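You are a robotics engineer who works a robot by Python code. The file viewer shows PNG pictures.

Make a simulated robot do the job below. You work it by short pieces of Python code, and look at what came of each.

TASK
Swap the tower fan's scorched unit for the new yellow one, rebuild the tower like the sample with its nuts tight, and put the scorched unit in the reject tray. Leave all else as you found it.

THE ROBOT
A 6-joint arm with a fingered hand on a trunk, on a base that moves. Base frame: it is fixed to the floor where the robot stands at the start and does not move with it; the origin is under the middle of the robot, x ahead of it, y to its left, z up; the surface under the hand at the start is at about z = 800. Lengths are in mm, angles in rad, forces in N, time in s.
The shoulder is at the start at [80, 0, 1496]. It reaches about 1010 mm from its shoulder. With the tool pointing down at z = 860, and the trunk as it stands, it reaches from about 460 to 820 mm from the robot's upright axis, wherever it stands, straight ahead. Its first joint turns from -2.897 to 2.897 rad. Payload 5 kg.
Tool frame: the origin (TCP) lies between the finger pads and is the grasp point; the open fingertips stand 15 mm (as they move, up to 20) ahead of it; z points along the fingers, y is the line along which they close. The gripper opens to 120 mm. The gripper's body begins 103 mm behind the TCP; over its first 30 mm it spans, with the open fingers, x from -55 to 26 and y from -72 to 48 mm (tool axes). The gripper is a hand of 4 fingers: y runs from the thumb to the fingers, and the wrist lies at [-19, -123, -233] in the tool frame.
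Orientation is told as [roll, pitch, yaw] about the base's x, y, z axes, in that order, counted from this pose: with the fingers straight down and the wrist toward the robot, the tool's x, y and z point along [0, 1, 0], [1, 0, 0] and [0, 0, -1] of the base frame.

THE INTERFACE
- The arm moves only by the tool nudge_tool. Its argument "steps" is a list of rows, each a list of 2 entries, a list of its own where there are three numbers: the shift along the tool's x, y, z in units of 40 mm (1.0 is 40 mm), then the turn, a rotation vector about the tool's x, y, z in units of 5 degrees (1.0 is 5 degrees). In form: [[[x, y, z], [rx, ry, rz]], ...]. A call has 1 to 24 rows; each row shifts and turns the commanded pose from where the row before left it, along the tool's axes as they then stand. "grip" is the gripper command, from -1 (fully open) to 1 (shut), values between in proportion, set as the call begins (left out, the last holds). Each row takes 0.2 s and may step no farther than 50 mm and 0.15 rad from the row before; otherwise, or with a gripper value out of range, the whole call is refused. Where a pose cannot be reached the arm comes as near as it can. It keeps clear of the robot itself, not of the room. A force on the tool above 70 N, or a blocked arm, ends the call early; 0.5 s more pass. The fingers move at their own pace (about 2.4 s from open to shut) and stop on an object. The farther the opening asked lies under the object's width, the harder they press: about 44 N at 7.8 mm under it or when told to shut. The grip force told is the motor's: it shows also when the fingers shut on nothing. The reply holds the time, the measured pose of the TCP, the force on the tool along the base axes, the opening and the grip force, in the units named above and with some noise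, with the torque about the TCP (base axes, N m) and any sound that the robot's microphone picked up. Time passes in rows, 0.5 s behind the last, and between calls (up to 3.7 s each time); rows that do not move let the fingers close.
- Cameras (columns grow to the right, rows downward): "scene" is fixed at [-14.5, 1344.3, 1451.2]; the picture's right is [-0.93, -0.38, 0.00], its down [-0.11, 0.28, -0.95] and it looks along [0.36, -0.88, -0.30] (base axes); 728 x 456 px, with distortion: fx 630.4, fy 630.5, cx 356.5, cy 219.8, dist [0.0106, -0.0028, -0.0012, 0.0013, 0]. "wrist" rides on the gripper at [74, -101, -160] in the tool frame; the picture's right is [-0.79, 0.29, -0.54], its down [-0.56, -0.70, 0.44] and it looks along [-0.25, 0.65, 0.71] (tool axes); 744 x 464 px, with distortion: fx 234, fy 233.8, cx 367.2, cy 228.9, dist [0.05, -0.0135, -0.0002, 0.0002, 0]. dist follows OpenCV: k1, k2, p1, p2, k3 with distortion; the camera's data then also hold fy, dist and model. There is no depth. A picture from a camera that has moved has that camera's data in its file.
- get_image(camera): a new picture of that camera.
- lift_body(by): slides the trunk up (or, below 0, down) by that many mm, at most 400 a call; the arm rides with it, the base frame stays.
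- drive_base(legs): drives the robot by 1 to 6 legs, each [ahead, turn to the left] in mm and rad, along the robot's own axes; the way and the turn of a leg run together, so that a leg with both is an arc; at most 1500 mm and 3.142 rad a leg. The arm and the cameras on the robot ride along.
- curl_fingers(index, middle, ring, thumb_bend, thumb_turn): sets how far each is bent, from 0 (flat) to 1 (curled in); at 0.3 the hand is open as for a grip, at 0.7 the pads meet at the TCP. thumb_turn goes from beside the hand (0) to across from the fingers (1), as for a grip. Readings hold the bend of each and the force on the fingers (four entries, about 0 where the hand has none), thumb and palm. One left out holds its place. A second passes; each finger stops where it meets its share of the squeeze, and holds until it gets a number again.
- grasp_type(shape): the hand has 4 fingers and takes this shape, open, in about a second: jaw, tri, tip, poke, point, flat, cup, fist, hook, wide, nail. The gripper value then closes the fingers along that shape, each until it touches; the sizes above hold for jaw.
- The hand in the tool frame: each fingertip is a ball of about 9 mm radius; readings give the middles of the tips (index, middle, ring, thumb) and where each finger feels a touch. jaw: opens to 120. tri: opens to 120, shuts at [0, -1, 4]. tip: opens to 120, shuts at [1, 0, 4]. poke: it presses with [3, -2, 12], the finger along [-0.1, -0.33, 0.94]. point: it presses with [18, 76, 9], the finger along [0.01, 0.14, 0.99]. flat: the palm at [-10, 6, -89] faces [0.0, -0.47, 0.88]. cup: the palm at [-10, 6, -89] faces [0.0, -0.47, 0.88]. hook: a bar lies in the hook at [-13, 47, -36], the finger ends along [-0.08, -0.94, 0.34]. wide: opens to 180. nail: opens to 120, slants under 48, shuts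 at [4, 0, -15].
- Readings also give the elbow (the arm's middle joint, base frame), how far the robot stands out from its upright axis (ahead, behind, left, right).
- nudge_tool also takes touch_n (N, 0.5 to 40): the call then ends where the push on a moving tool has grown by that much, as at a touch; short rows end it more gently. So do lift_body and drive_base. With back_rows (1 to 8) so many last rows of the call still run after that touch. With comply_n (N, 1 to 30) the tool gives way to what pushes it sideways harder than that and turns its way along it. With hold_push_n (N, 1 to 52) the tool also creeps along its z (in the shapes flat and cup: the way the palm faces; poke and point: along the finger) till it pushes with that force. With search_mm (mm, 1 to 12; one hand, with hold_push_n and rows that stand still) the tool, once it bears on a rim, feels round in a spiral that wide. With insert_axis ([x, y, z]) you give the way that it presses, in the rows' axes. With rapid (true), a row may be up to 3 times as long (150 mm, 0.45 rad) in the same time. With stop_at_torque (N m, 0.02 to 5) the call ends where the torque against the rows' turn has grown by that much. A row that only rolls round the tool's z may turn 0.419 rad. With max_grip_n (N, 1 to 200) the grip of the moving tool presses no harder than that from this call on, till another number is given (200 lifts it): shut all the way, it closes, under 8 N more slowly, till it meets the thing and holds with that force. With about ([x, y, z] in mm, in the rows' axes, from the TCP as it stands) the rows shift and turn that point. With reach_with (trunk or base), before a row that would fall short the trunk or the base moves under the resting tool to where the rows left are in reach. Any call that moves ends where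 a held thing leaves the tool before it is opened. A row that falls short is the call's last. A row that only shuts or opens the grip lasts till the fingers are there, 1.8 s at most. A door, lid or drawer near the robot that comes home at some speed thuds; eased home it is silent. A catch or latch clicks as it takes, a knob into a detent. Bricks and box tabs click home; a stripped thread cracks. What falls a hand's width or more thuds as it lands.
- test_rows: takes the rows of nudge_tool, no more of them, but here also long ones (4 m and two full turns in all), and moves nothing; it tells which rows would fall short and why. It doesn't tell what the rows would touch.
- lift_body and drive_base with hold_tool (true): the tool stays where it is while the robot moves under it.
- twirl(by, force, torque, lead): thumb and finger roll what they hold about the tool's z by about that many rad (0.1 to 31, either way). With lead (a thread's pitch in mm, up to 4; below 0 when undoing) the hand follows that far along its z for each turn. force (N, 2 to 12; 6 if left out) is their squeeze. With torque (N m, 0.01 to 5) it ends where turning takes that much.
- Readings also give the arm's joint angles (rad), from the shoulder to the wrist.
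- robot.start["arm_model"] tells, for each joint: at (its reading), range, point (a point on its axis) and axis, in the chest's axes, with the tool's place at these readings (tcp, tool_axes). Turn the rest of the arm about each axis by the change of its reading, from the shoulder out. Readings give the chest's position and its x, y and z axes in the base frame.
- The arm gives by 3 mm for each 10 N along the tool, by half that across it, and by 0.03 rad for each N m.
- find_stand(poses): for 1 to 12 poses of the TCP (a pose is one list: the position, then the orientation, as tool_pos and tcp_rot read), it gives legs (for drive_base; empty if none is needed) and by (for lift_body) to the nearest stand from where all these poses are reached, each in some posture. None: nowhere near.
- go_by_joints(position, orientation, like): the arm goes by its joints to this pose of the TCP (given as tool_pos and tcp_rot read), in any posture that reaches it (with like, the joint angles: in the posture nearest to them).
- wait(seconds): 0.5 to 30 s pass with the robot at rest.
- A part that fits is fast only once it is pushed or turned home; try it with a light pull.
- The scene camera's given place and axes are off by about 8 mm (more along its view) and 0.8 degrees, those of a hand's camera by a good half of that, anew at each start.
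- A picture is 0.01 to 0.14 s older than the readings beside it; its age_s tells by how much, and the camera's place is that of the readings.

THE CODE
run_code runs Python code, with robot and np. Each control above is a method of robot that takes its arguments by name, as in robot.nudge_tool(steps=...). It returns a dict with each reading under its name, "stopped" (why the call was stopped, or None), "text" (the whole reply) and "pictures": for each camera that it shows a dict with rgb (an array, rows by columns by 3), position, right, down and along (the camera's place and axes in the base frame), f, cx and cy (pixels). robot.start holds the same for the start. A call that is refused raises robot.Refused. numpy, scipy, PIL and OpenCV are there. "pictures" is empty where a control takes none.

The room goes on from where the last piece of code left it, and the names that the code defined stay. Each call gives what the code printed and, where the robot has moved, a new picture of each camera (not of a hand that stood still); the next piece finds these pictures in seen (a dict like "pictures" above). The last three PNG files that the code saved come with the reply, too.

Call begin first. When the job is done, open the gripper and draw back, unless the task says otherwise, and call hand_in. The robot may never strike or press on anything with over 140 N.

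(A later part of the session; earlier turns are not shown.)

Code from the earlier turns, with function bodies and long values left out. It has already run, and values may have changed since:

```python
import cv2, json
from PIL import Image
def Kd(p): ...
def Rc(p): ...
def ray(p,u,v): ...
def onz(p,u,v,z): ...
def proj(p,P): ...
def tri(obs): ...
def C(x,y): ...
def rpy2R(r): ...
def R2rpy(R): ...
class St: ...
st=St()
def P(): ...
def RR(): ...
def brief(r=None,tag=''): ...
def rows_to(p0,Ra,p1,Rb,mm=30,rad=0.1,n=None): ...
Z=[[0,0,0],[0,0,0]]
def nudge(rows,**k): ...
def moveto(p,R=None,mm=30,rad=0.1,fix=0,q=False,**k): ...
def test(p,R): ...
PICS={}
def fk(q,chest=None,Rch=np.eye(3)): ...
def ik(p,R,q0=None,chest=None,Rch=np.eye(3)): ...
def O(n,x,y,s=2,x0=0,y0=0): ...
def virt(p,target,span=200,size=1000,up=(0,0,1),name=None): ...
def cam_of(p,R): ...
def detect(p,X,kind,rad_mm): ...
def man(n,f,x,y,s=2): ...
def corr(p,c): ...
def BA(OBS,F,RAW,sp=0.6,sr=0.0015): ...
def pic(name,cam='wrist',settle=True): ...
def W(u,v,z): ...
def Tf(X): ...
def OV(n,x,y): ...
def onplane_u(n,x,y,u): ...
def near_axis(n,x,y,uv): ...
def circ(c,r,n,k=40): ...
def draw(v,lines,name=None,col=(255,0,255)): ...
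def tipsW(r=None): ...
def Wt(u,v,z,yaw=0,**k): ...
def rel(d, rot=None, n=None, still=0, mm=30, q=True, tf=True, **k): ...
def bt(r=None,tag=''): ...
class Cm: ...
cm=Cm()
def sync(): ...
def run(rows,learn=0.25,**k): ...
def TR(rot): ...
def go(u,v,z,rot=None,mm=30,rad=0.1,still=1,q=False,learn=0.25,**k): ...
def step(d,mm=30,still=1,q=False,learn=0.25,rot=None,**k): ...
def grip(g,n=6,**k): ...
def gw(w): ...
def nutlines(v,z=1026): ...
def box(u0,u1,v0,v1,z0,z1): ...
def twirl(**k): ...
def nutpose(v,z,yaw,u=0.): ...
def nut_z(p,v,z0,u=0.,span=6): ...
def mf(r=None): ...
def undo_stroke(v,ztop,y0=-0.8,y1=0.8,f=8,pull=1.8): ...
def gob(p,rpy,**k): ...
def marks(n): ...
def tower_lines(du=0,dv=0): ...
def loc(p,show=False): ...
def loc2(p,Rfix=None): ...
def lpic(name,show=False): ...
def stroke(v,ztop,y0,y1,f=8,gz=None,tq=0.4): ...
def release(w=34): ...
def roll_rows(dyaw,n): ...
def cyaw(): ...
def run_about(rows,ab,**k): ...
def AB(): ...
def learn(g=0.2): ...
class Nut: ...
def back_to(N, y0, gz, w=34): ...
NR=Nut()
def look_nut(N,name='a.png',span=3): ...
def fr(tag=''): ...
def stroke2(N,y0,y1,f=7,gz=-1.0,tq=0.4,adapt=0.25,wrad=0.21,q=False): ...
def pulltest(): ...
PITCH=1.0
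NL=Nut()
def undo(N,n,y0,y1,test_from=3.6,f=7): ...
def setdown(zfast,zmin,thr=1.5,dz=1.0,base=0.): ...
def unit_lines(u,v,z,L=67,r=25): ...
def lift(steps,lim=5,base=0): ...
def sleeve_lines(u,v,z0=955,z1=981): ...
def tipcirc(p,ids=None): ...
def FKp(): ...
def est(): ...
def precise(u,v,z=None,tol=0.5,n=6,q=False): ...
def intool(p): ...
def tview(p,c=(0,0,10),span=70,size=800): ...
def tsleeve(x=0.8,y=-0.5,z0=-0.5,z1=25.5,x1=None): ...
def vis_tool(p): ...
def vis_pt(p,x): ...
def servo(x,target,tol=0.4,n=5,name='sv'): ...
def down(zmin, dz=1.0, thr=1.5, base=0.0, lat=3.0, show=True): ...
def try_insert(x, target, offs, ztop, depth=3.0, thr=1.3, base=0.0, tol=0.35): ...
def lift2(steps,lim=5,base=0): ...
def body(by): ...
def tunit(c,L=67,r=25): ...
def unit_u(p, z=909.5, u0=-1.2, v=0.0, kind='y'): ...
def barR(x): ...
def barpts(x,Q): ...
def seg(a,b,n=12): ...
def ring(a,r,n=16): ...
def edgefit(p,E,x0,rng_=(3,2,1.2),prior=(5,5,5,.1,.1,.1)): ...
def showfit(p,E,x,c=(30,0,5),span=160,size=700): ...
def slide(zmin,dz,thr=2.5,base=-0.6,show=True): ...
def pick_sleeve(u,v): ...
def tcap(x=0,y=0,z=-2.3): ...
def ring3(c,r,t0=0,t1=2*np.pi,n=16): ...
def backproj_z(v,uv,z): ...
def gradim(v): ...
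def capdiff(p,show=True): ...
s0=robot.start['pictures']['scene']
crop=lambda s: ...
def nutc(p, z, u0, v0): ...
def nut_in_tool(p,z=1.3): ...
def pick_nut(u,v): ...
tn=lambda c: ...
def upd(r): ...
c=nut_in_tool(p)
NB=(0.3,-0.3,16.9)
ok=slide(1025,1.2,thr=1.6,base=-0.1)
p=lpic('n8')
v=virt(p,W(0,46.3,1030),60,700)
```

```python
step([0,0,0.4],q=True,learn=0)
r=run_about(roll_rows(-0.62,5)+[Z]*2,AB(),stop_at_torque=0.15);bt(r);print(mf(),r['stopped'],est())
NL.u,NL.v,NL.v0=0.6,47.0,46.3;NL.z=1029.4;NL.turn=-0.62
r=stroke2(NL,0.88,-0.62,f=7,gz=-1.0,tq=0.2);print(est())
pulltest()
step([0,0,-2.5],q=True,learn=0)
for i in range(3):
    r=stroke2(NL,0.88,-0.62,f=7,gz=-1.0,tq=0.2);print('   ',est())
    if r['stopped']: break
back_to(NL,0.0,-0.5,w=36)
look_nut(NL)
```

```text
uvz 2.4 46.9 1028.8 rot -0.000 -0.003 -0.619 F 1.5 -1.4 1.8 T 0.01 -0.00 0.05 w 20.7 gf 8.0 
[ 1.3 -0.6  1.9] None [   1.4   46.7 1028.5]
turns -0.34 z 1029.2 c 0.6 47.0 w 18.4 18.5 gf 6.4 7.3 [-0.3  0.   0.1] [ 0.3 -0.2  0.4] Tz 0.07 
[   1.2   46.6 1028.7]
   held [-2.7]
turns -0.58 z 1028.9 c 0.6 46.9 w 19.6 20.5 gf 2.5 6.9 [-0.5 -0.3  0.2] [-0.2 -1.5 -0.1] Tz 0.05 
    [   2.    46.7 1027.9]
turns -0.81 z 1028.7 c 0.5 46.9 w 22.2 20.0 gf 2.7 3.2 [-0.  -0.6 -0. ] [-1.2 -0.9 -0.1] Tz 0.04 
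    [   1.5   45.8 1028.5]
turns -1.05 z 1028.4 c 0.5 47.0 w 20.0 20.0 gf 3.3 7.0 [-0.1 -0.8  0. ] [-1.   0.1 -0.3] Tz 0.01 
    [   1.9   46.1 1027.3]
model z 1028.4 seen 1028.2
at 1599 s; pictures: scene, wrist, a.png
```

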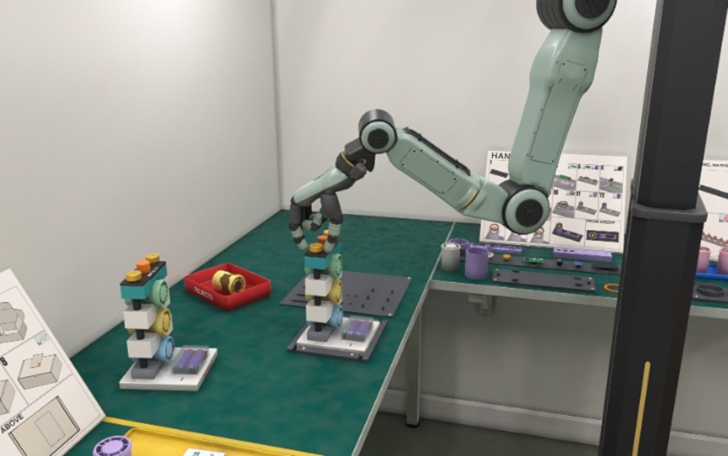

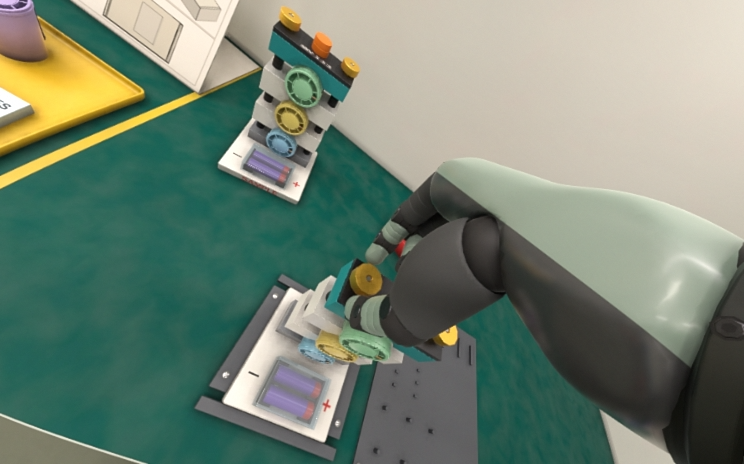

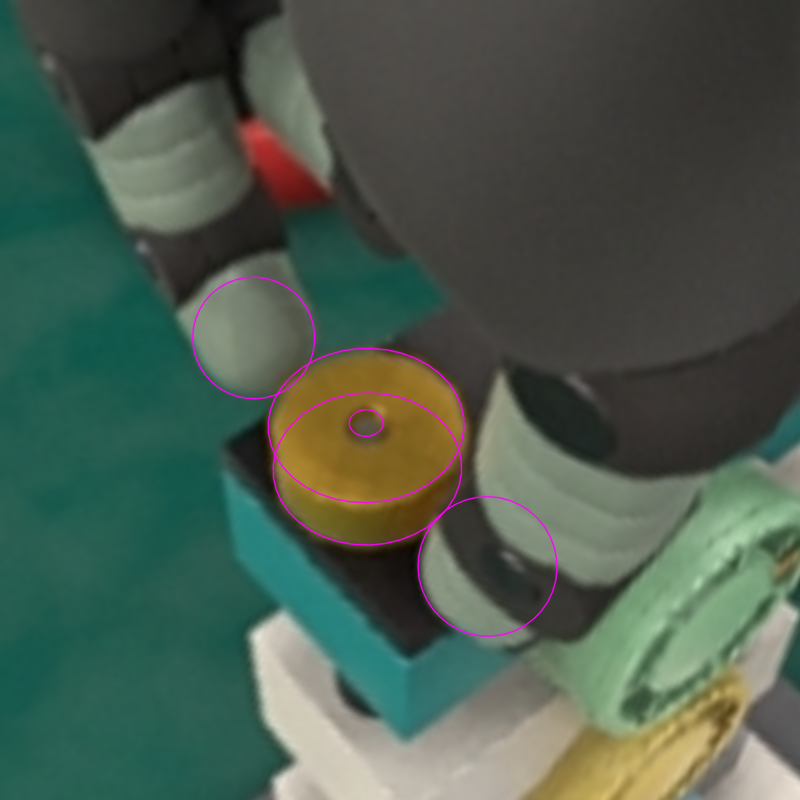

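```python
def stroke3(N,y0,y1,f=8,gz=-1.0,tq=0.2,adapt=0.2,wrad=0.21,zmin=1027.0,nT=2):
    r=back_to(N,y0,max(gz,zmin-N.z),w=35)
    if r['stopped']: print('STOP',r['stopped']);return r
    r=run([Z]*5,grip=1,max_grip_n=f,learn=0)
    for i in range(4):
        if r['finger_force']>0.8*f: break
        r=run([Z]*3,learn=0)
    F0=mf(r);w=r['width'];g0=r['finger_force'];dy=y1-y0;T0=r['wrist_torque'][2]
    r=run_about(roll_rows(dy,int(np.ceil(abs(dy)/wrad)))+[Z]*2,AB(),stop_at_torque=tq);F1=mf(r);T=[r['wrist_torque'][2]];s=r['stopped']
    for i in range(nT): T.append(upd(robot.wait(seconds=0.5))['wrist_torque'][2])
    dy=cyaw()-y0
    N.z+=PITCH*dy/2/np.pi;N.turn+=dy
    if adapt and not s:
        M=np.array([[np.cos(dy)-1,-np.sin(dy)],[np.sin(dy),np.cos(dy)-1]]);d=np.linalg.solve(M,-(F1-F0)[:2]/2.5)
        d=np.clip(adapt*d,-0.3,0.3);N.u+=d[0];N.v+=d[1]
    print('turns %.2f dy %.2f z %.1f c %.1f %.1f'%(N.turn/2/np.pi,dy,N.z,N.u,N.v),'w',w,r['width'],'gf',g0,r['finger_force'],F0,F1,'Tz',T0,T,'est z %.1f'%est()[2],s or '')
    N.T=np.mean(T);N.F1=F1
    return r
for i in range(5):
    r=stroke3(NL,0.88,-0.62,f=8,tq=0.15)
    if r['stopped']: break
back_to(NL,0.0,0.3,w=36)
look_nut(NL)
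```

```text
turns -1.29 dy -1.50 z 1028.2 c 0.5 47.0 w 18.9 19.1 gf 7.9 7.9 [ 0.7  0.7 -0.3] [ 0.5 -0.  -0. ] Tz 0.01 [0.03, 0.06, 0.03] est z 1028.4 
turns -1.53 dy -1.50 z 1028.0 c 0.5 47.0 w 22.7 22.2 gf 8.1 7.6 [-0.2 -0.3  0.1] [ 0.  -0.1 -0.1] Tz -0.01 [-0.02, 0.0, 0.03] est z 1027.7 
turns -1.77 dy -1.50 z 1027.7 c 0.3 47.0 w 20.5 21.8 gf 7.8 7.3 [ 0.7 -0.1 -0.2] [-1.6 -1.9 -0.1] Tz -0.09 [0.04, 0.03, 0.03] est z 1026.6 
turns -2.01 dy -1.50 z 1027.5 c 0.4 47.0 w 19.1 19.7 gf 8.2 8.4 [0.2 0.4 0.2] [1.  0.9 0.4] Tz 0.0 [0.01, 0.0, -0.02] est z 1026.2 
turns -2.25 dy -1.50 z 1027.3 c 0.4 47.0 w 21.9 21.2 gf 7.7 7.9 [-0.2 -0.6 -0.1] [-0.5  0.1 -0.2] Tz 0.01 [0.04, 0.03, 0.06] est z 1027.1 
model z 1027.3 seen 1027.1
at 1647 s; pictures: scene, wrist, a.png
```

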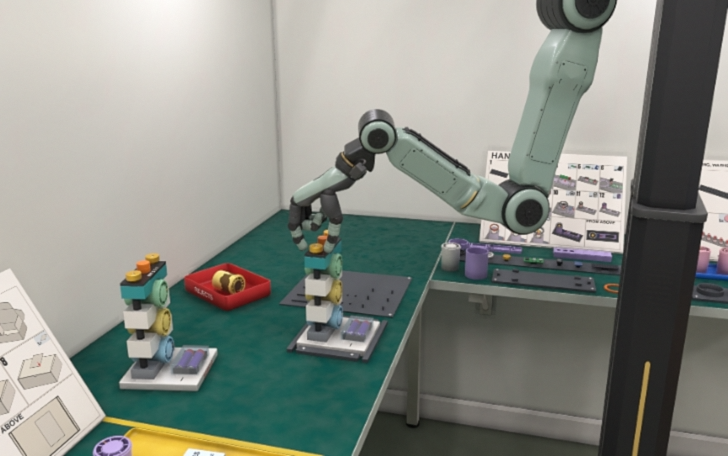

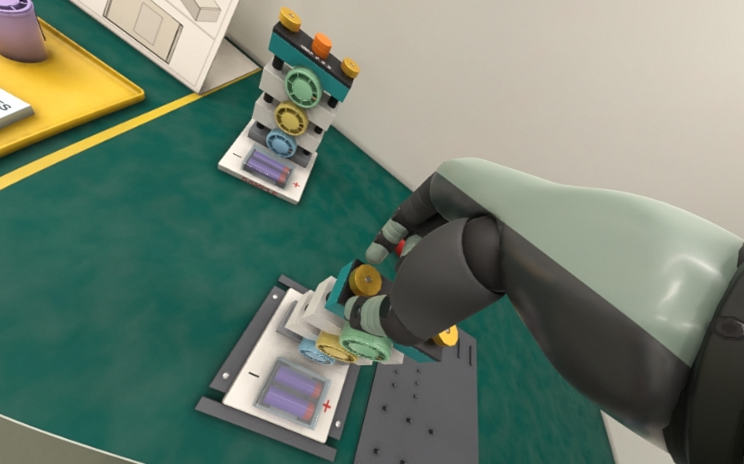

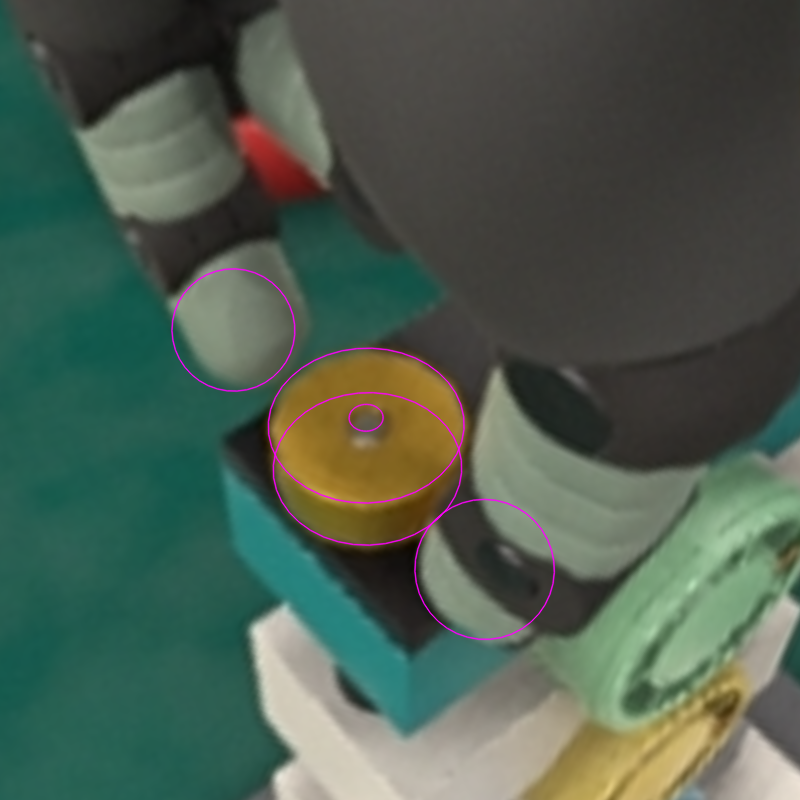

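```python
def to_nut(N):
    X=Tf(cm.p);go(X[0],X[1],1056,mm=10,learn=0,q=True,grip=gw(37))
    go(*nutpose(N.v,1056,0,N.u),mm=20,rad=0.12,learn=0.25,q=True)
    go(*nutpose(N.v,1046,0,N.u),mm=5,learn=0.25,q=True)
    r=go(*nutpose(N.v,1028.5,0,N.u),mm=4,learn=0.25,touch_n=3)
    return r
r=to_nut(NR)
if not r['stopped']:
    for i in range(7):
        r=stroke3(NR,0.85,-0.85,f=8,tq=0.15)
        if r['stopped']: break
    back_to(NR,0.0,1.0,w=36)
look_nut(NR)
```

```text
uvz 4.3 -46.7 1029.6 rot 0.003 0.003 0.002 F -0.4 0.9 -0.9 T 0.01 0.01 0.02 w 34.6 gf 0.0 
turns -1.22 dy -1.70 z 1028.2 c 0.8 -45.8 w 20.7 19.0 gf 7.7 8.3 [-0.   0.   0.7] [-1.   0.   0.2] Tz 0.02 [0.0, 0.01, 0.02] est z 1026.9 
turns -1.49 dy -1.70 z 1027.9 c 0.8 -45.6 w 21.7 18.9 gf 8.4 8.2 [-0.  -0.   0.1] [-1.4  2.4  0. ] Tz 0.0 [0.03, 0.04, 0.03] est z 1027.4 
turns -1.76 dy -1.70 z 1027.7 c 0.8 -45.5 w 21.8 20.8 gf 7.8 8.2 [0.7 0.2 0.1] [-1.   0.3  0.1] Tz -0.04 [0.02, 0.02, 0.01] est z 1026.9 
turns -2.03 dy -1.70 z 1027.4 c 0.7 -45.5 w 22.3 20.2 gf 7.7 7.8 [0.5 0.  0.3] [-0.9  0.  -0. ] Tz -0.05 [0.04, 0.0, 0.01] est z 1026.1 
turns -2.30 dy -1.70 z 1027.1 c 0.7 -45.4 w 21.2 22.4 gf 8.2 8.0 [-0.  -0.5  0.5] [-2.5  0.3  0.1] Tz -0.01 [0.06, 0.03, 0.05] est z 1025.9 
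turns -2.57 dy -1.70 z 1026.9 c 0.7 -45.4 w 21.7 21.4 gf 7.7 8.2 [0.2 0.1 0.2] [ 1.3  1.  -1.4] Tz 0.0 [0.05, 0.04, 0.01] est z 1027.6 
turns -2.84 dy -1.70 z 1026.6 c 0.6 -45.1 w 31.5 23.1 gf 7.8 8.1 [ 4.2 -1.4 -0.5] [-3.2  2.   0.8] Tz -0.2 [0.06, 0.01, 0.01] est z 1027.2 
model z 1026.6 seen 1027.1
at 1728 s; pictures: scene, wrist, a.png
```

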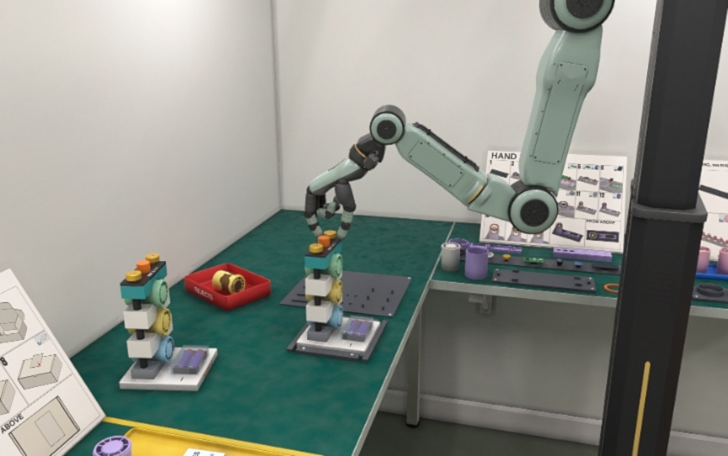

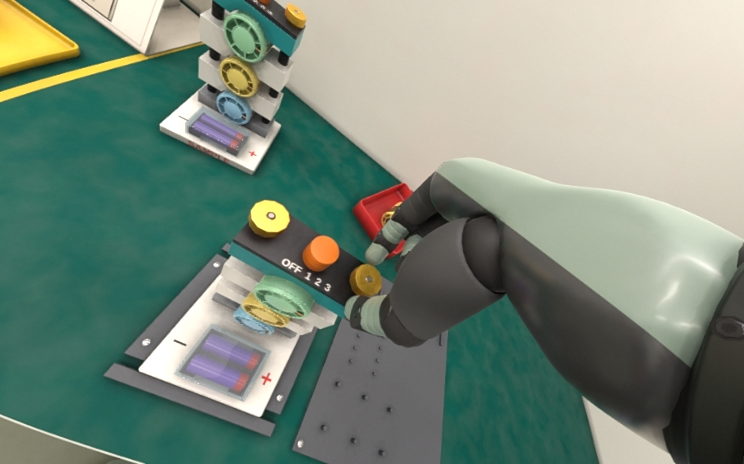

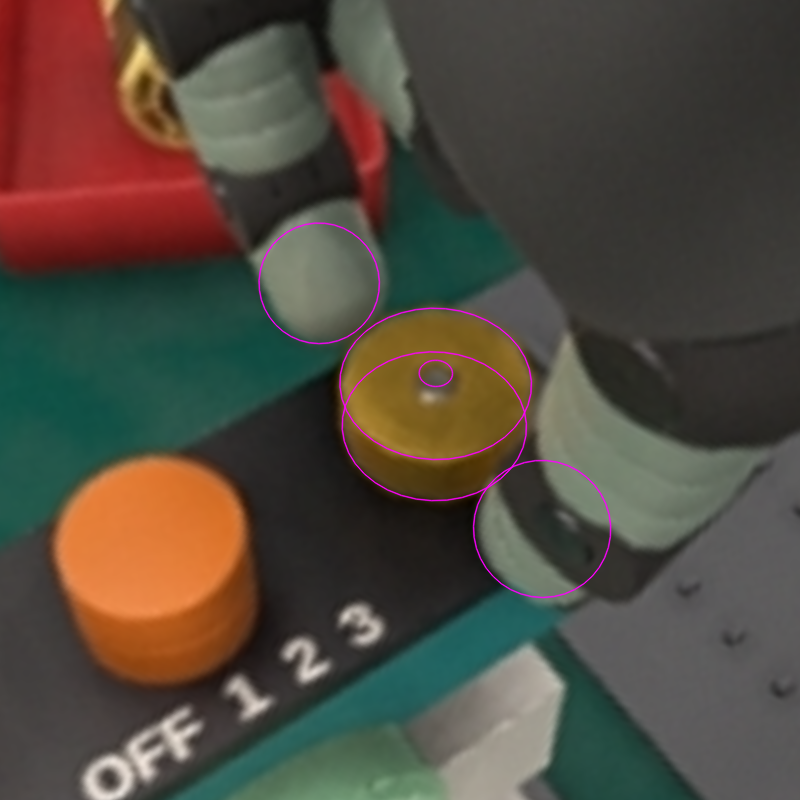

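```python
NR.u,NR.v=0.7,-45.5
r=to_nut(NL)
if not r['stopped']:
    for i in range(5):
        r=stroke3(NL,0.88,-0.62,f=8,tq=0.15,zmin=1027.6)
        if r['stopped'] or NL.T>0.1: break
    back_to(NL,0.0,1028-NL.z,w=36)
look_nut(NL)
```

```text
uvz 1.7 45.7 1027.2 rot 0.000 0.000 0.001 F 0.3 -0.1 -0.5 T 0.01 -0.02 0.01 w 36.5 gf 0.0 
turns -2.49 dy -1.50 z 1027.0 c 0.5 47.0 w 20.8 20.6 gf 7.9 8.0 [-0.7 -0.5  0. ] [0.9 0.7 0.1] Tz 0.04 [0.0, 0.05, 0.01] est z 1027.7 
turns -2.72 dy -1.50 z 1026.8 c 0.6 47.0 w 19.9 19.2 gf 7.6 7.9 [ 0.3 -0.   0. ] [1.5 0.5 1.8] Tz 0.04 [0.04, 0.02, 0.06] est z 1028.3 
turns -2.96 dy -1.50 z 1026.5 c 0.4 46.9 w 20.1 20.6 gf 8.2 7.6 [0.  0.4 0.1] [-1.1 -2.7  1.2] Tz 0.04 [0.06, 0.01, 0.06] est z 1027.0 
turns -3.20 dy -1.50 z 1026.3 c 0.4 46.9 w 20.5 21.3 gf 7.1 8.1 [-0.1 -0.4  0.1] [0.8 0.2 0.1] Tz 0.05 [0.05, 0.03, 0.04] est z 1027.7 
turns -3.44 dy -1.50 z 1026.1 c 0.5 46.9 w 20.0 20.1 gf 8.2 7.8 [-0.3  0.2 -0.1] [0.6 1.  0.1] Tz 0.02 [0.02, 0.07, 0.03] est z 1028.3 
model z 1026.1 seen 1026.3
at 1780 s; pictures: scene, wrist, a.png
```

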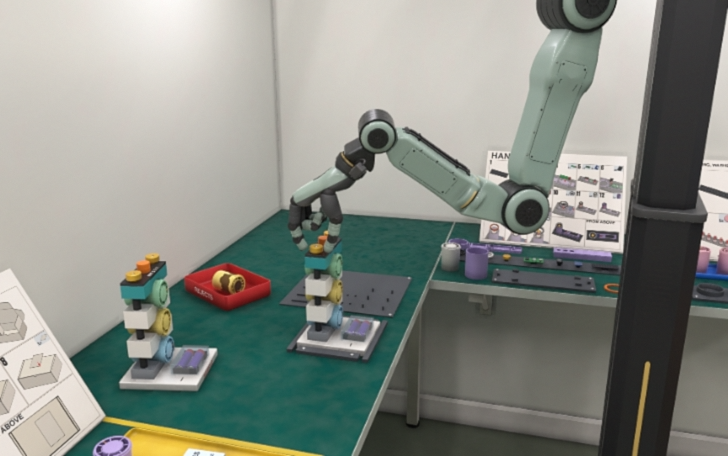

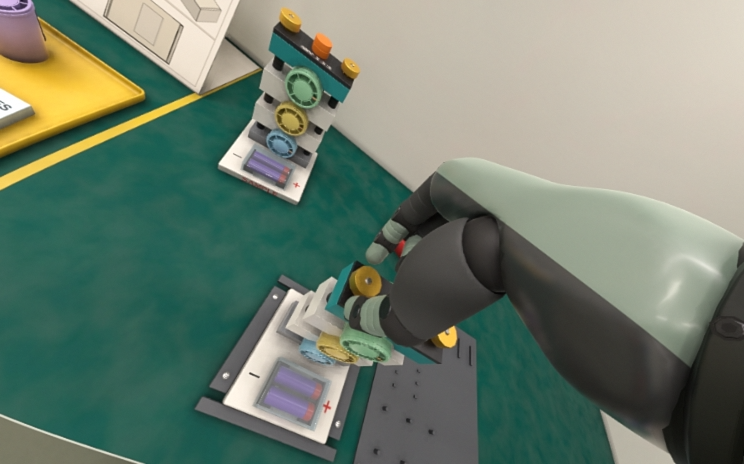

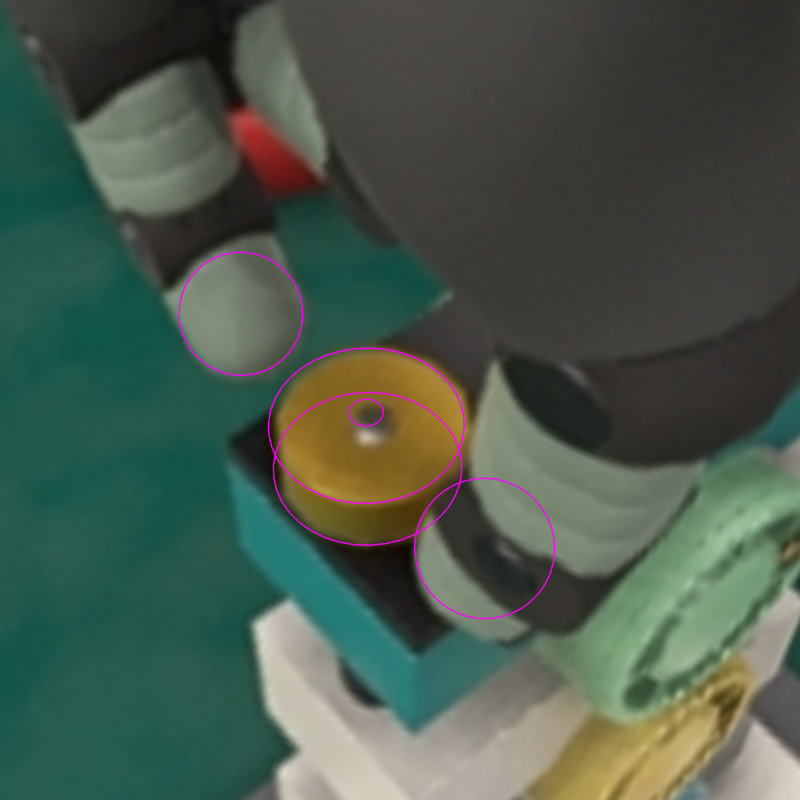

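```python
r=to_nut(NR)
if not r['stopped']:
    for i in range(4):
        r=stroke3(NR,0.85,-0.85,f=8,tq=0.15,zmin=1027.8)
        if r['stopped'] or NR.T>0.1: break
    back_to(NR,0.0,1028-NR.z,w=36)
look_nut(NR);p=lpic('t1',True)
```

```text
uvz 2.0 -45.8 1030.0 rot -0.001 0.002 0.003 F -0.4 -0.8 -0.1 T -0.00 -0.04 0.00 w 35.4 gf 0.0 
turns -3.11 dy -1.70 z 1026.3 c 0.8 -45.6 w 20.4 20.7 gf 7.9 8.0 [-0.2 -0.   0.3] [ 1.9 -0.5  0.2] Tz -0.03 [0.02, 0.0, 0.06] est z 1028.0 
turns -3.38 dy -1.70 z 1026.1 c 0.6 -45.7 w 20.4 21.8 gf 7.7 7.7 [0.5 0.3 0.2] [ 0.2 -2.8  0.1] Tz -0.02 [0.0, 0.02, 0.05] est z 1025.9 
turns -3.65 dy -1.70 z 1025.8 c 0.6 -45.8 w 19.8 18.7 gf 8.1 7.7 [0.4 0.3 0. ] [ 0.9 -2.3 -0.9] Tz -0.02 [0.06, 0.03, 0.07] est z 1028.3 
turns -3.92 dy -1.70 z 1025.5 c 0.6 -46.0 w 18.9 18.1 gf 8.0 7.8 [ 0.4 -0.   0. ] [ 3.1 -2.5  0. ] Tz -0.03 [0.07, 0.06, 0.06] est z 1029.0 
model z 1025.5 seen 1026.4
   loc n 6 d [-0.3 -0.2 -0.1] r [-0.4  0.5  0.7]
at 1826 s; pictures: scene, wrist, a.png
```

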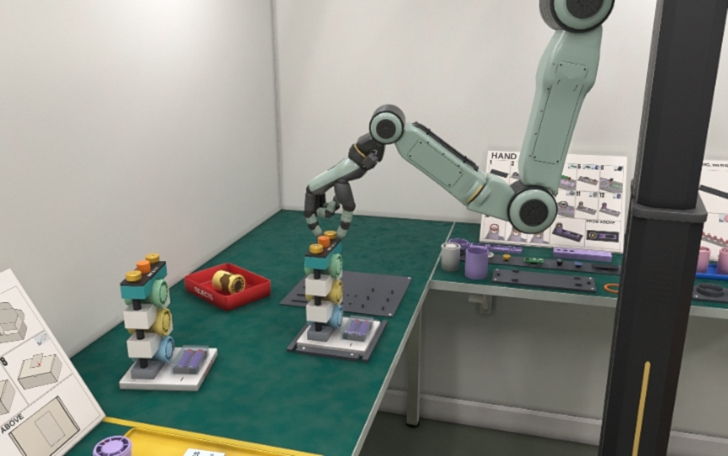

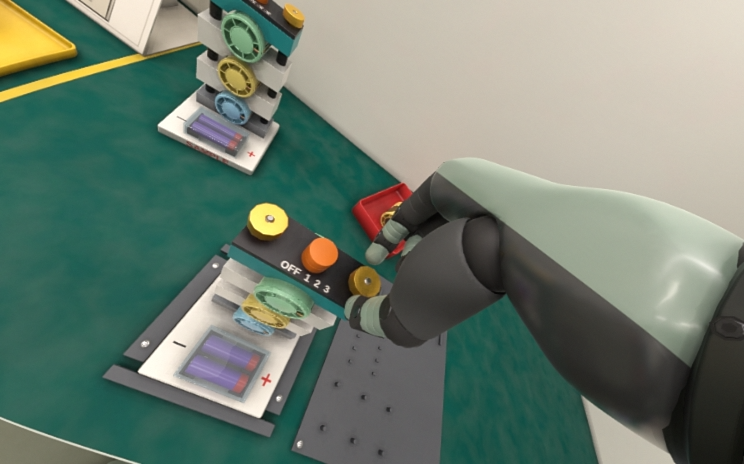

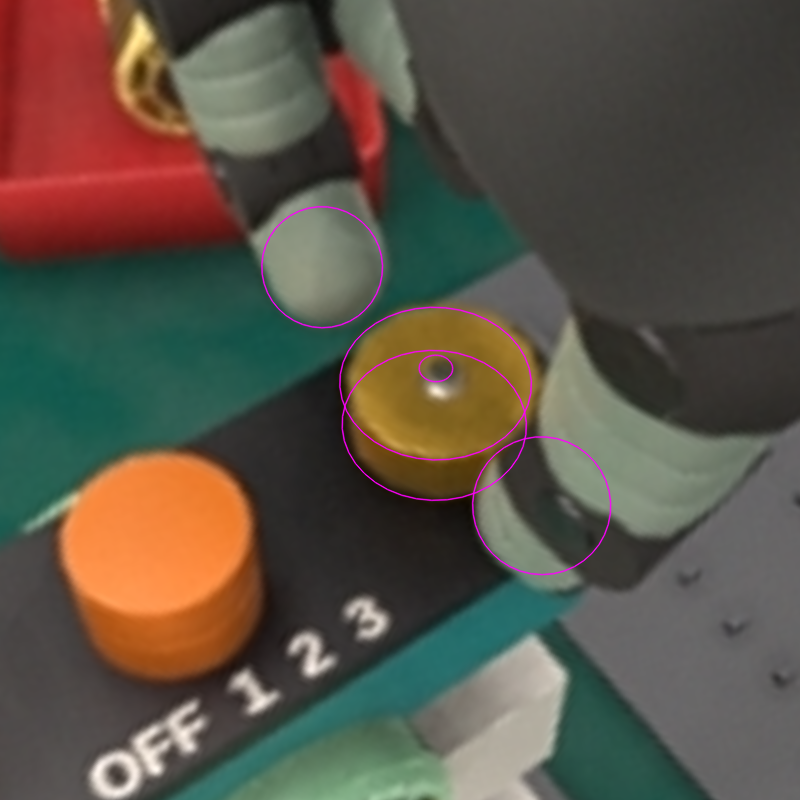

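```python
r=to_nut(NL)
if not r['stopped']:
    for i in range(3):
        r=stroke3(NL,0.88,-0.62,f=10,tq=0.15,zmin=1027.2,nT=4)
        if r['stopped'] or NL.T>0.11: break
    fr()
    back_to(NL,0.0,1028-NL.z,w=36)
look_nut(NL)
```

```text
cmd mismatch [-3.9 -1.1  0.6]
 uvz 2.7 48.0 1028.8 rot 0.001 0.002 -0.003 F 0.2 -0.7 -0.3 T -0.01 0.03 -0.01 w 37.2 gf 0.0 
turns -3.68 dy -1.50 z 1025.8 c 0.4 46.8 w 21.9 20.8 gf 10.3 10.0 [0.4 0.1 0.2] [ 0.7 -1.7  0.1] Tz -0.03 [0.07, 0.05, 0.04, 0.04, 0.09] est z 1027.1 
turns -3.92 dy -1.50 z 1025.6 c 0.4 46.8 w 18.1 17.3 gf 10.4 9.7 [-0.6 -0.4  0.1] [-0.6 -1.1 -0.2] Tz 0.0 [0.09, 0.07, 0.1, 0.11, 0.09] est z 1027.2 
turns -4.16 dy -1.50 z 1025.3 c 0.3 46.8 w 18.5 18.8 gf 10.1 10.2 [ 0.2 -0.4  0.1] [-1.2 -2.3 -0. ] Tz 0.01 [0.15, 0.13, 0.18, 0.19, 0.14] est z 1025.9 
 w 18.8 gf 9.7 ff [10.1, 0.0, 0.1, 0.1, 11.4, 0.0] tips [1.0, 18.1, 4.6] [-1.7, -22.2, 4.8] touch [[-0.5, 12.2, 5.0], None, None, [0.6, -14.7, 3.4]] F [-1.6 -1.6 -0.1] T [0.01, 0.02, 0.14] t 1860.5
model z 1025.3 seen 1025.1
at 1864 s; pictures: scene, wrist, a.png
```

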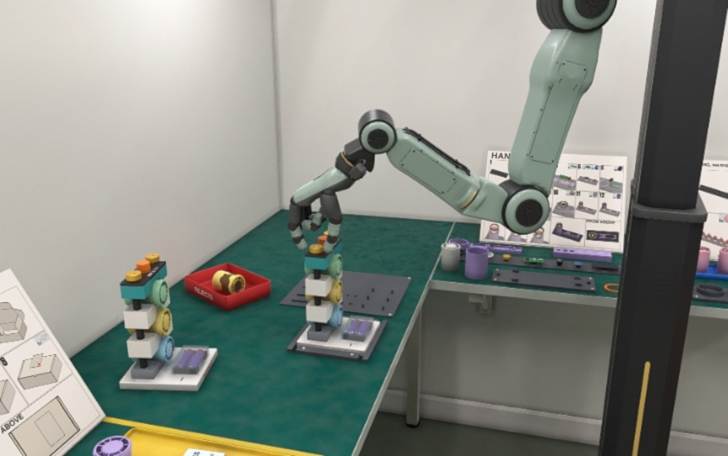

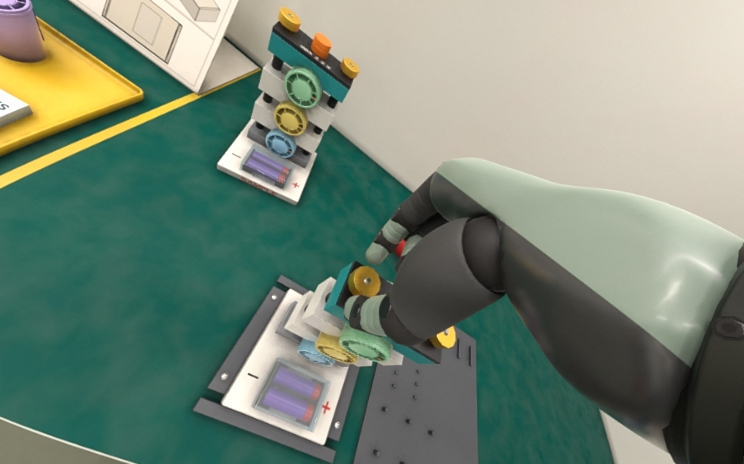

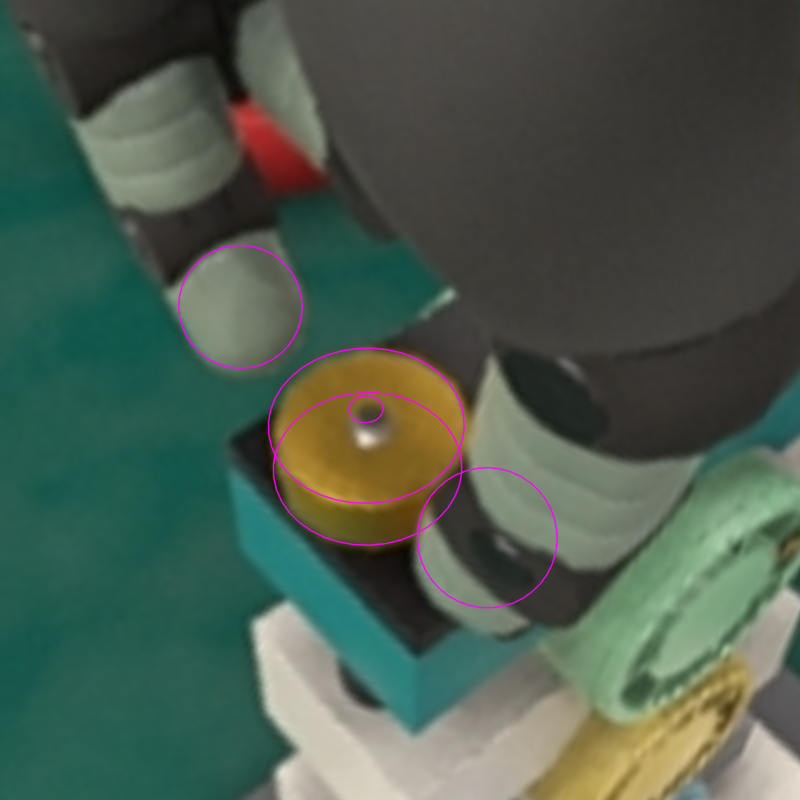

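```python
print(list(PICS.keys()))
step([0,0,30],mm=10,learn=0,grip=gw(37))
go(60,0,1100,(0,0,0),learn=0.1)
s=robot.get_image(camera='scene')['pictures']['scene']
crop2=lambda s:cv2.resize(s['rgb'][222:312,290:360],None,fx=10,fy=10,interpolation=cv2.INTER_CUBIC)
a,b=crop2(s),crop2(s0)
for y in range(50,900,50):
    for im in(a,b): im[y,::4]=(255,0,255)
Image.fromarray(np.hstack([a,b])).save('b.png')
def shift(s,s0,y0,y1,x0,x1):
    f=lambda s:cv2.resize(s['rgb'].astype(np.float32)[y0-4:y1+4,x0-4:x1+4],None,fx=10,fy=10,interpolation=cv2.INTER_CUBIC)
    A,B=f(s),f(s0);c=cv2.matchTemplate(A,B[40:-40,40:-40],cv2.TM_CCOEFF_NORMED);j,i=np.unravel_index(c.argmax(),c.shape);return (i-40)/10,(j-40)/10,round(float(c.max()),3)
for nm,bx in dict(nutL=(242,256,307,324),nutR=(228,239,324,339),knob=(235,246,316,330),cap=(253,272,302,326),sp2=(272,298,303,326),sp1=(300,325,304,328),base=(325,356,295,382),sample=(250,300,118,172)).items():
    print(nm,shift(s,s0,*bx))
```

```text
['v1', 'v2', 'v3', 'v0', 'v4', 'v5', 'v6', 'v7', 'v8', 'v9', 'v10', 'v11', 'v12', 't1', 'n1', 'n2', 'n3', 'n4', 'n5', 'n6', 'n7', 's1', 'x', 'n8', 'n9', 'n10', 'n11', 'h1', 'h2', 'h3', 'l1', 'nl', 'l2', 'l3', 'h4', 'c1', 'sd1', 'c2', 'c3', 'c4', 'c5', 'c6', 'c7', 'c8', 'c9', 'g1', 'g2', 'g3', 'g4', 'g5', 'g6', 'g7', 'g8', 'pg1', 'sl0', 'sl1', 'sl2', 'sl3', 'sl4', 'sv', 'sl5', 'sl6', 'sl7', 'sp0', 'sp1', 'sp2', 'sp3', 'sp4', 'sp5', 'sp6', 'sp7', 'sp8', 'u1', 'u2', 'u3', 'u4', 'tr1', 'tr2', 'nw1', 'nw2', 'nw3', 'nw4', 'nw5', 'nw6', 'sd2', 'nw7', 'nw8', 'nw9', 'sq1', 'sq2', 'sq3', 'sq4', 'pk1', 'pk2', 's2', 's3', 's4', 's5', 's6', 's7', 's8', 'k1', 'k2', 'k3', 'k4', 'k5', 'k6', 'k7']
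 uvz 2.6 45.2 1057.2 rot 0.000 -0.003 0.001 F -0.1 -0.4 -0.3 T 0.01 -0.00 -0.01 w 34.3 gf 0.0 
 uvz 60.8 -0.7 1099.8 rot 0.003 0.002 0.005 F 0.6 0.6 0.2 T 0.03 0.01 -0.02 w 34.3 gf 0.0 
nutL (np.float64(0.5), np.float64(0.1), 0.986)
nutR (np.float64(0.5), np.float64(-0.1), 0.994)
knob (np.float64(0.8), np.float64(0.0), 0.979)
cap (np.float64(0.4), np.float64(-0.1), 0.985)
sp2 (np.float64(1.7), np.float64(-0.1), 0.951)
sp1 (np.float64(0.6), np.float64(-0.1), 0.994)
base (np.float64(0.4), np.float64(-0.1), 0.988)
sample (np.float64(0.0), np.float64(0.0), 0.999)
at 1866 s; pictures: scene, wrist, b.png
```

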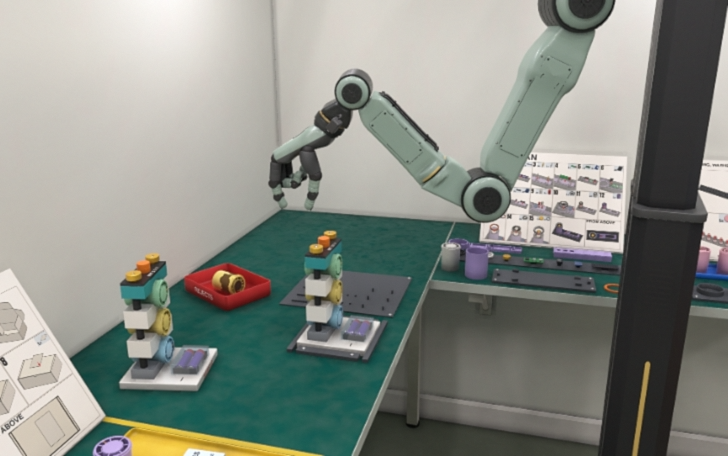

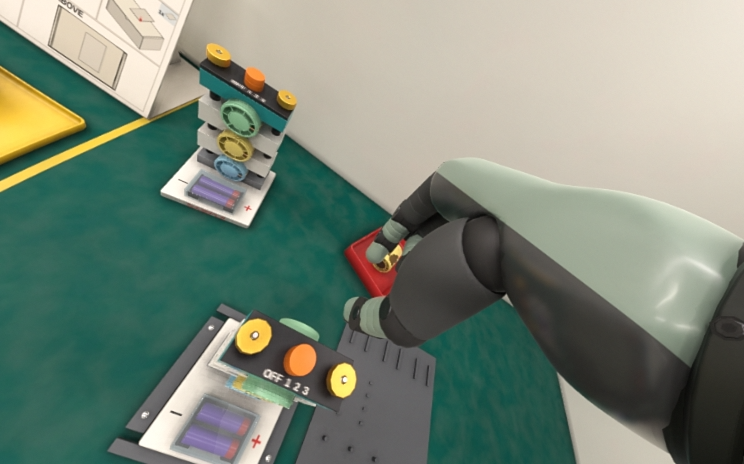

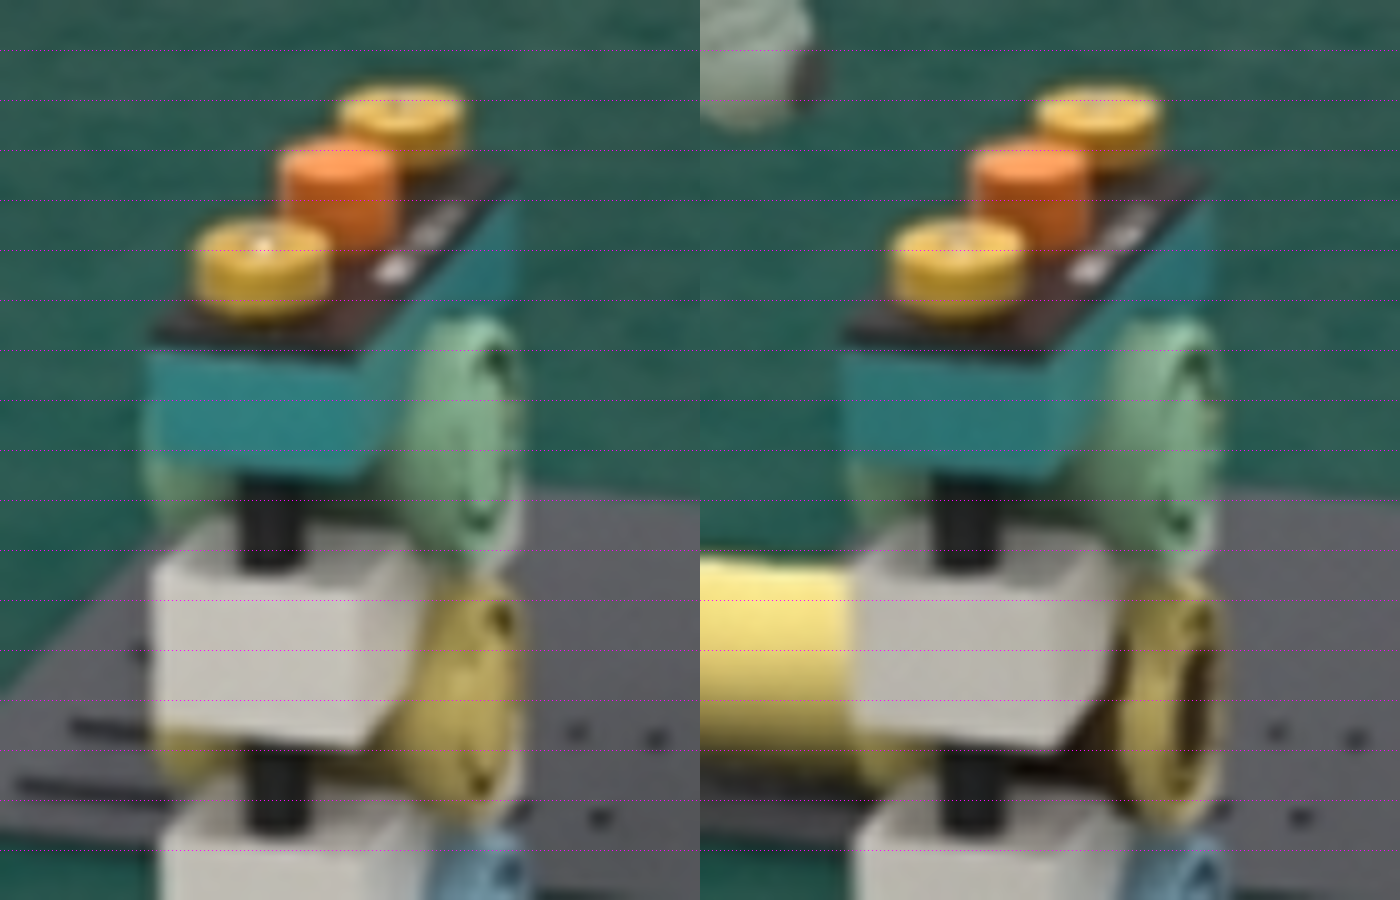

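```python
def fine(N,y0,y1,f=12,z=1027.2,dy=0.17,tmax=0.22,nT=3):
    r=back_to(N,y0,z-N.z,w=34)
    r=run([Z]*5,grip=1,max_grip_n=f,learn=0)
    for i in range(4):
        if r['finger_force']>0.8*f: break
        r=run([Z]*3,learn=0)
    fr('grip');print(est())
    if not 17<r['width']<25 or np.linalg.norm(mf()[:2])>3: print('odd grip');return
    while cyaw()-dy>y1-0.02:
        r=run_about(roll_rows(-dy,1)+[Z]*2,AB(),stop_at_torque=0.3);T=[r['wrist_torque'][2]];s=r['stopped']
        for i in range(nT): T.append(upd(robot.wait(seconds=0.5))['wrist_torque'][2])
        N.turn-=dy;N.T=np.mean(T);q=st.r
        print('  yaw %.2f (%.2f) turns %.2f T %.3f'%(cyaw(),q['tcp_rot'][2]-0.113,N.turn/2/np.pi,N.T),'F',mf(),'w',q['width'],'gf',q['finger_force'],'touch',q['touch'][0] if q['touch'] else None,q['touch'][3] if q['touch'] else None,s or '')
        if s or N.T>tmax or q['width']<15: break
NR.u,NR.v=0.3,-45.9;NL.u=0.1
go(*nutpose(NR.v,1070,0,NR.u),mm=20,learn=0.2,q=True)
r=to_nut(NR)
if not r['stopped']: fine(NR,0.85,-0.85,f=12,z=1027.3)
```

```text
uvz 2.5 -45.6 1028.0 rot 0.000 -0.001 0.003 F 0.2 -0.5 0.6 T 0.00 0.03 0.03 w 34.4 gf 0.1 
grip w 20.2 gf 12.1 ff [10.8, 0.1, 0.1, 0.0, 11.5, 0.0] tips [0.7, 16.2, 5.1] [-0.1, -20.0, 2.3] touch [[1.5, 11.4, 4.5], None, None, [-0.8, -14.3, 2.4]] F [-0.4 -0.1  0.2] T [0.02, -0.03, -0.03] t 1874.8
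[   1.1  -44.5 1026.5]
  yaw 0.68 (0.68) turns -3.95 T 0.062 F [-2.9  1.4 -0.3] w 19.6 gf 12.3 touch [1.8, 11.5, 5.6] [-1.0, -14.1, 3.2] 
  yaw 0.51 (0.51) turns -3.98 T 0.058 F [-1.1 -0.5 -0. ] w 18.3 gf 12.2 touch [2.0, 10.3, 5.7] [0.1, -14.6, 3.6] 
  yaw 0.34 (0.34) turns -4.00 T 0.060 F [0.3 0.5 0.4] w 17.7 gf 11.8 touch [2.4, 10.9, 5.5] [1.0, -13.9, 4.3] 
  yaw 0.17 (0.17) turns -4.03 T 0.068 F [-1.1  0.4  0. ] w 18.7 gf 12.6 touch [1.1, 11.4, 4.4] [-0.4, -14.2, 3.0] 
  yaw -0.00 (0.00) turns -4.06 T 0.065 F [-0.6  0.  -0.2] w 18.5 gf 12.1 touch [1.0, 10.9, 4.7] [-0.3, -14.3, 3.9] 
  yaw -0.17 (-0.17) turns -4.09 T 0.065 F [-0.9  0.2 -0.8] w 18.5 gf 11.7 touch [1.1, 10.6, 4.9] [0.0, -13.3, 4.1] 
  yaw -0.34 (-0.34) turns -4.11 T 0.087 F [-1.4  0.3 -0.7] w 18.5 gf 12.3 touch [1.0, 10.6, 5.8] [-0.1, -13.7, 4.5] 
  yaw -0.51 (-0.51) turns -4.14 T 0.100 F [-1.  -1.2 -1. ] w 18.4 gf 12.5 touch [0.8, 11.0, 4.8] [1.4, -13.7, 4.5] 
  yaw -0.68 (-0.68) turns -4.17 T 0.098 F [-0.2 -1.7 -0.8] w 18.4 gf 12.2 touch [0.9, 11.1, 4.9] [0.9, -13.1, 3.8] 
  yaw -0.85 (-0.85) turns -4.19 T 0.098 F [ 0.3 -1.2  0.2] w 20.2 gf 12.6 touch [1.3, 10.4, 5.1] [0.5, -13.5, 2.5]
at 1905 s; pictures: scene, wrist
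```

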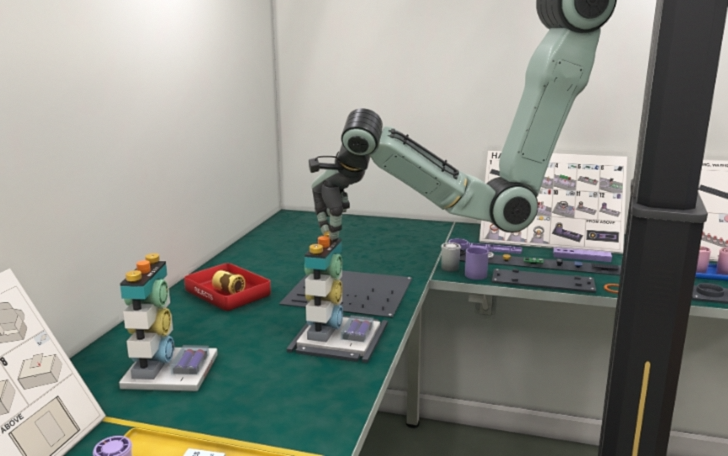

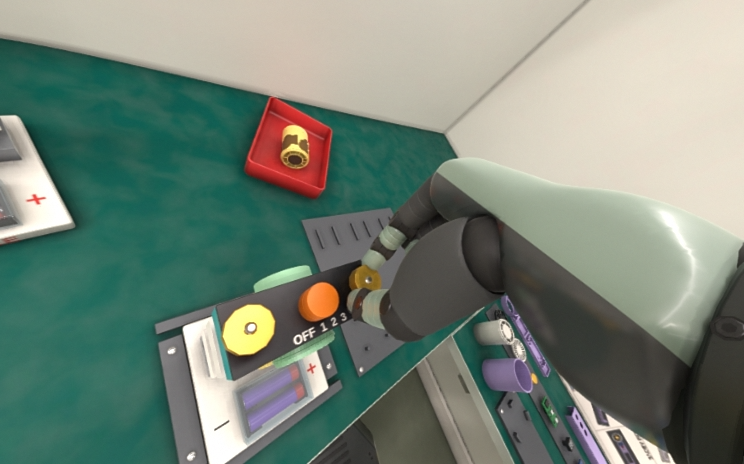

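```python
NR.z=1025.5
fine(NR,0.85,-0.85,f=12,z=1027.2,tmax=0.22)
```

```text
grip w 21.0 gf 12.4 ff [11.5, 0.1, 0.0, 0.0, 10.6, 0.1] tips [2.1, 15.9, 5.0] [0.1, -22.8, 2.5] touch [[2.2, 10.0, 5.2], None, None, [-0.8, -15.3, 3.1]] F [0.5 0.  0.1] T [0.02, 0.02, -0.04] t 1909.7
[   2.7  -44.2 1027.7]
  yaw 0.68 (0.68) turns -4.22 T 0.068 F [0.1 1.3 0. ] w 20.2 gf 11.9 touch [0.2, 9.2, 4.9] [-1.6, -15.4, 3.1] 
  yaw 0.51 (0.51) turns -4.25 T 0.090 F [1.2 0.6 0.2] w 18.9 gf 11.7 touch [0.6, 10.2, 5.0] [0.1, -15.5, 2.8] 
  yaw 0.34 (0.34) turns -4.27 T 0.138 F [ 0.1  0.1 -0.1] w 18.9 gf 12.5 touch [0.4, 9.6, 5.1] [0.4, -15.2, 2.5] 
  yaw 0.17 (0.17) turns -4.30 T 0.118 F [2.1 0.5 0.2] w 18.8 gf 12.5 touch [1.0, 9.2, 4.8] [0.0, -15.3, 2.5] 
  yaw 0.00 (0.00) turns -4.33 T 0.117 F [ 2.2 -0.1  0.5] w 18.8 gf 12.1 touch [0.9, 11.2, 5.1] [-0.6, -14.2, 3.1] 
  yaw -0.17 (-0.16) turns -4.36 T 0.133 F [-0.6  0.   0.9] w 18.6 gf 11.1 touch [1.3, 11.1, 5.5] [1.1, -14.9, 2.9] 
  yaw -0.34 (-0.33) turns -4.38 T 0.150 F [ 0.8 -1.8  0.2] w 19.5 gf 12.3 touch [0.8, 10.4, 5.2] [1.0, -16.1, 3.3] 
  yaw -0.51 (-0.51) turns -4.41 T 0.155 F [ 3.2 -0.6  0.2] w 19.7 gf 12.3 touch [1.5, 11.2, 5.1] [-0.4, -13.6, 2.9] 
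  yaw -0.68 (-0.68) turns -4.44 T 0.163 F [ 1.8 -1.2  0.6] w 20.1 gf 12.6 touch [1.0, 10.8, 5.1] [1.0, -14.5, 2.7] 
  yaw -0.85 (-0.85) turns -4.46 T 0.185 F [ 0.5 -0.8  0.5] w 20.4 gf 12.3 touch [0.8, 11.1, 5.4] [1.9, -14.2, 3.5]
at 1939 s; pictures: scene, wrist
```

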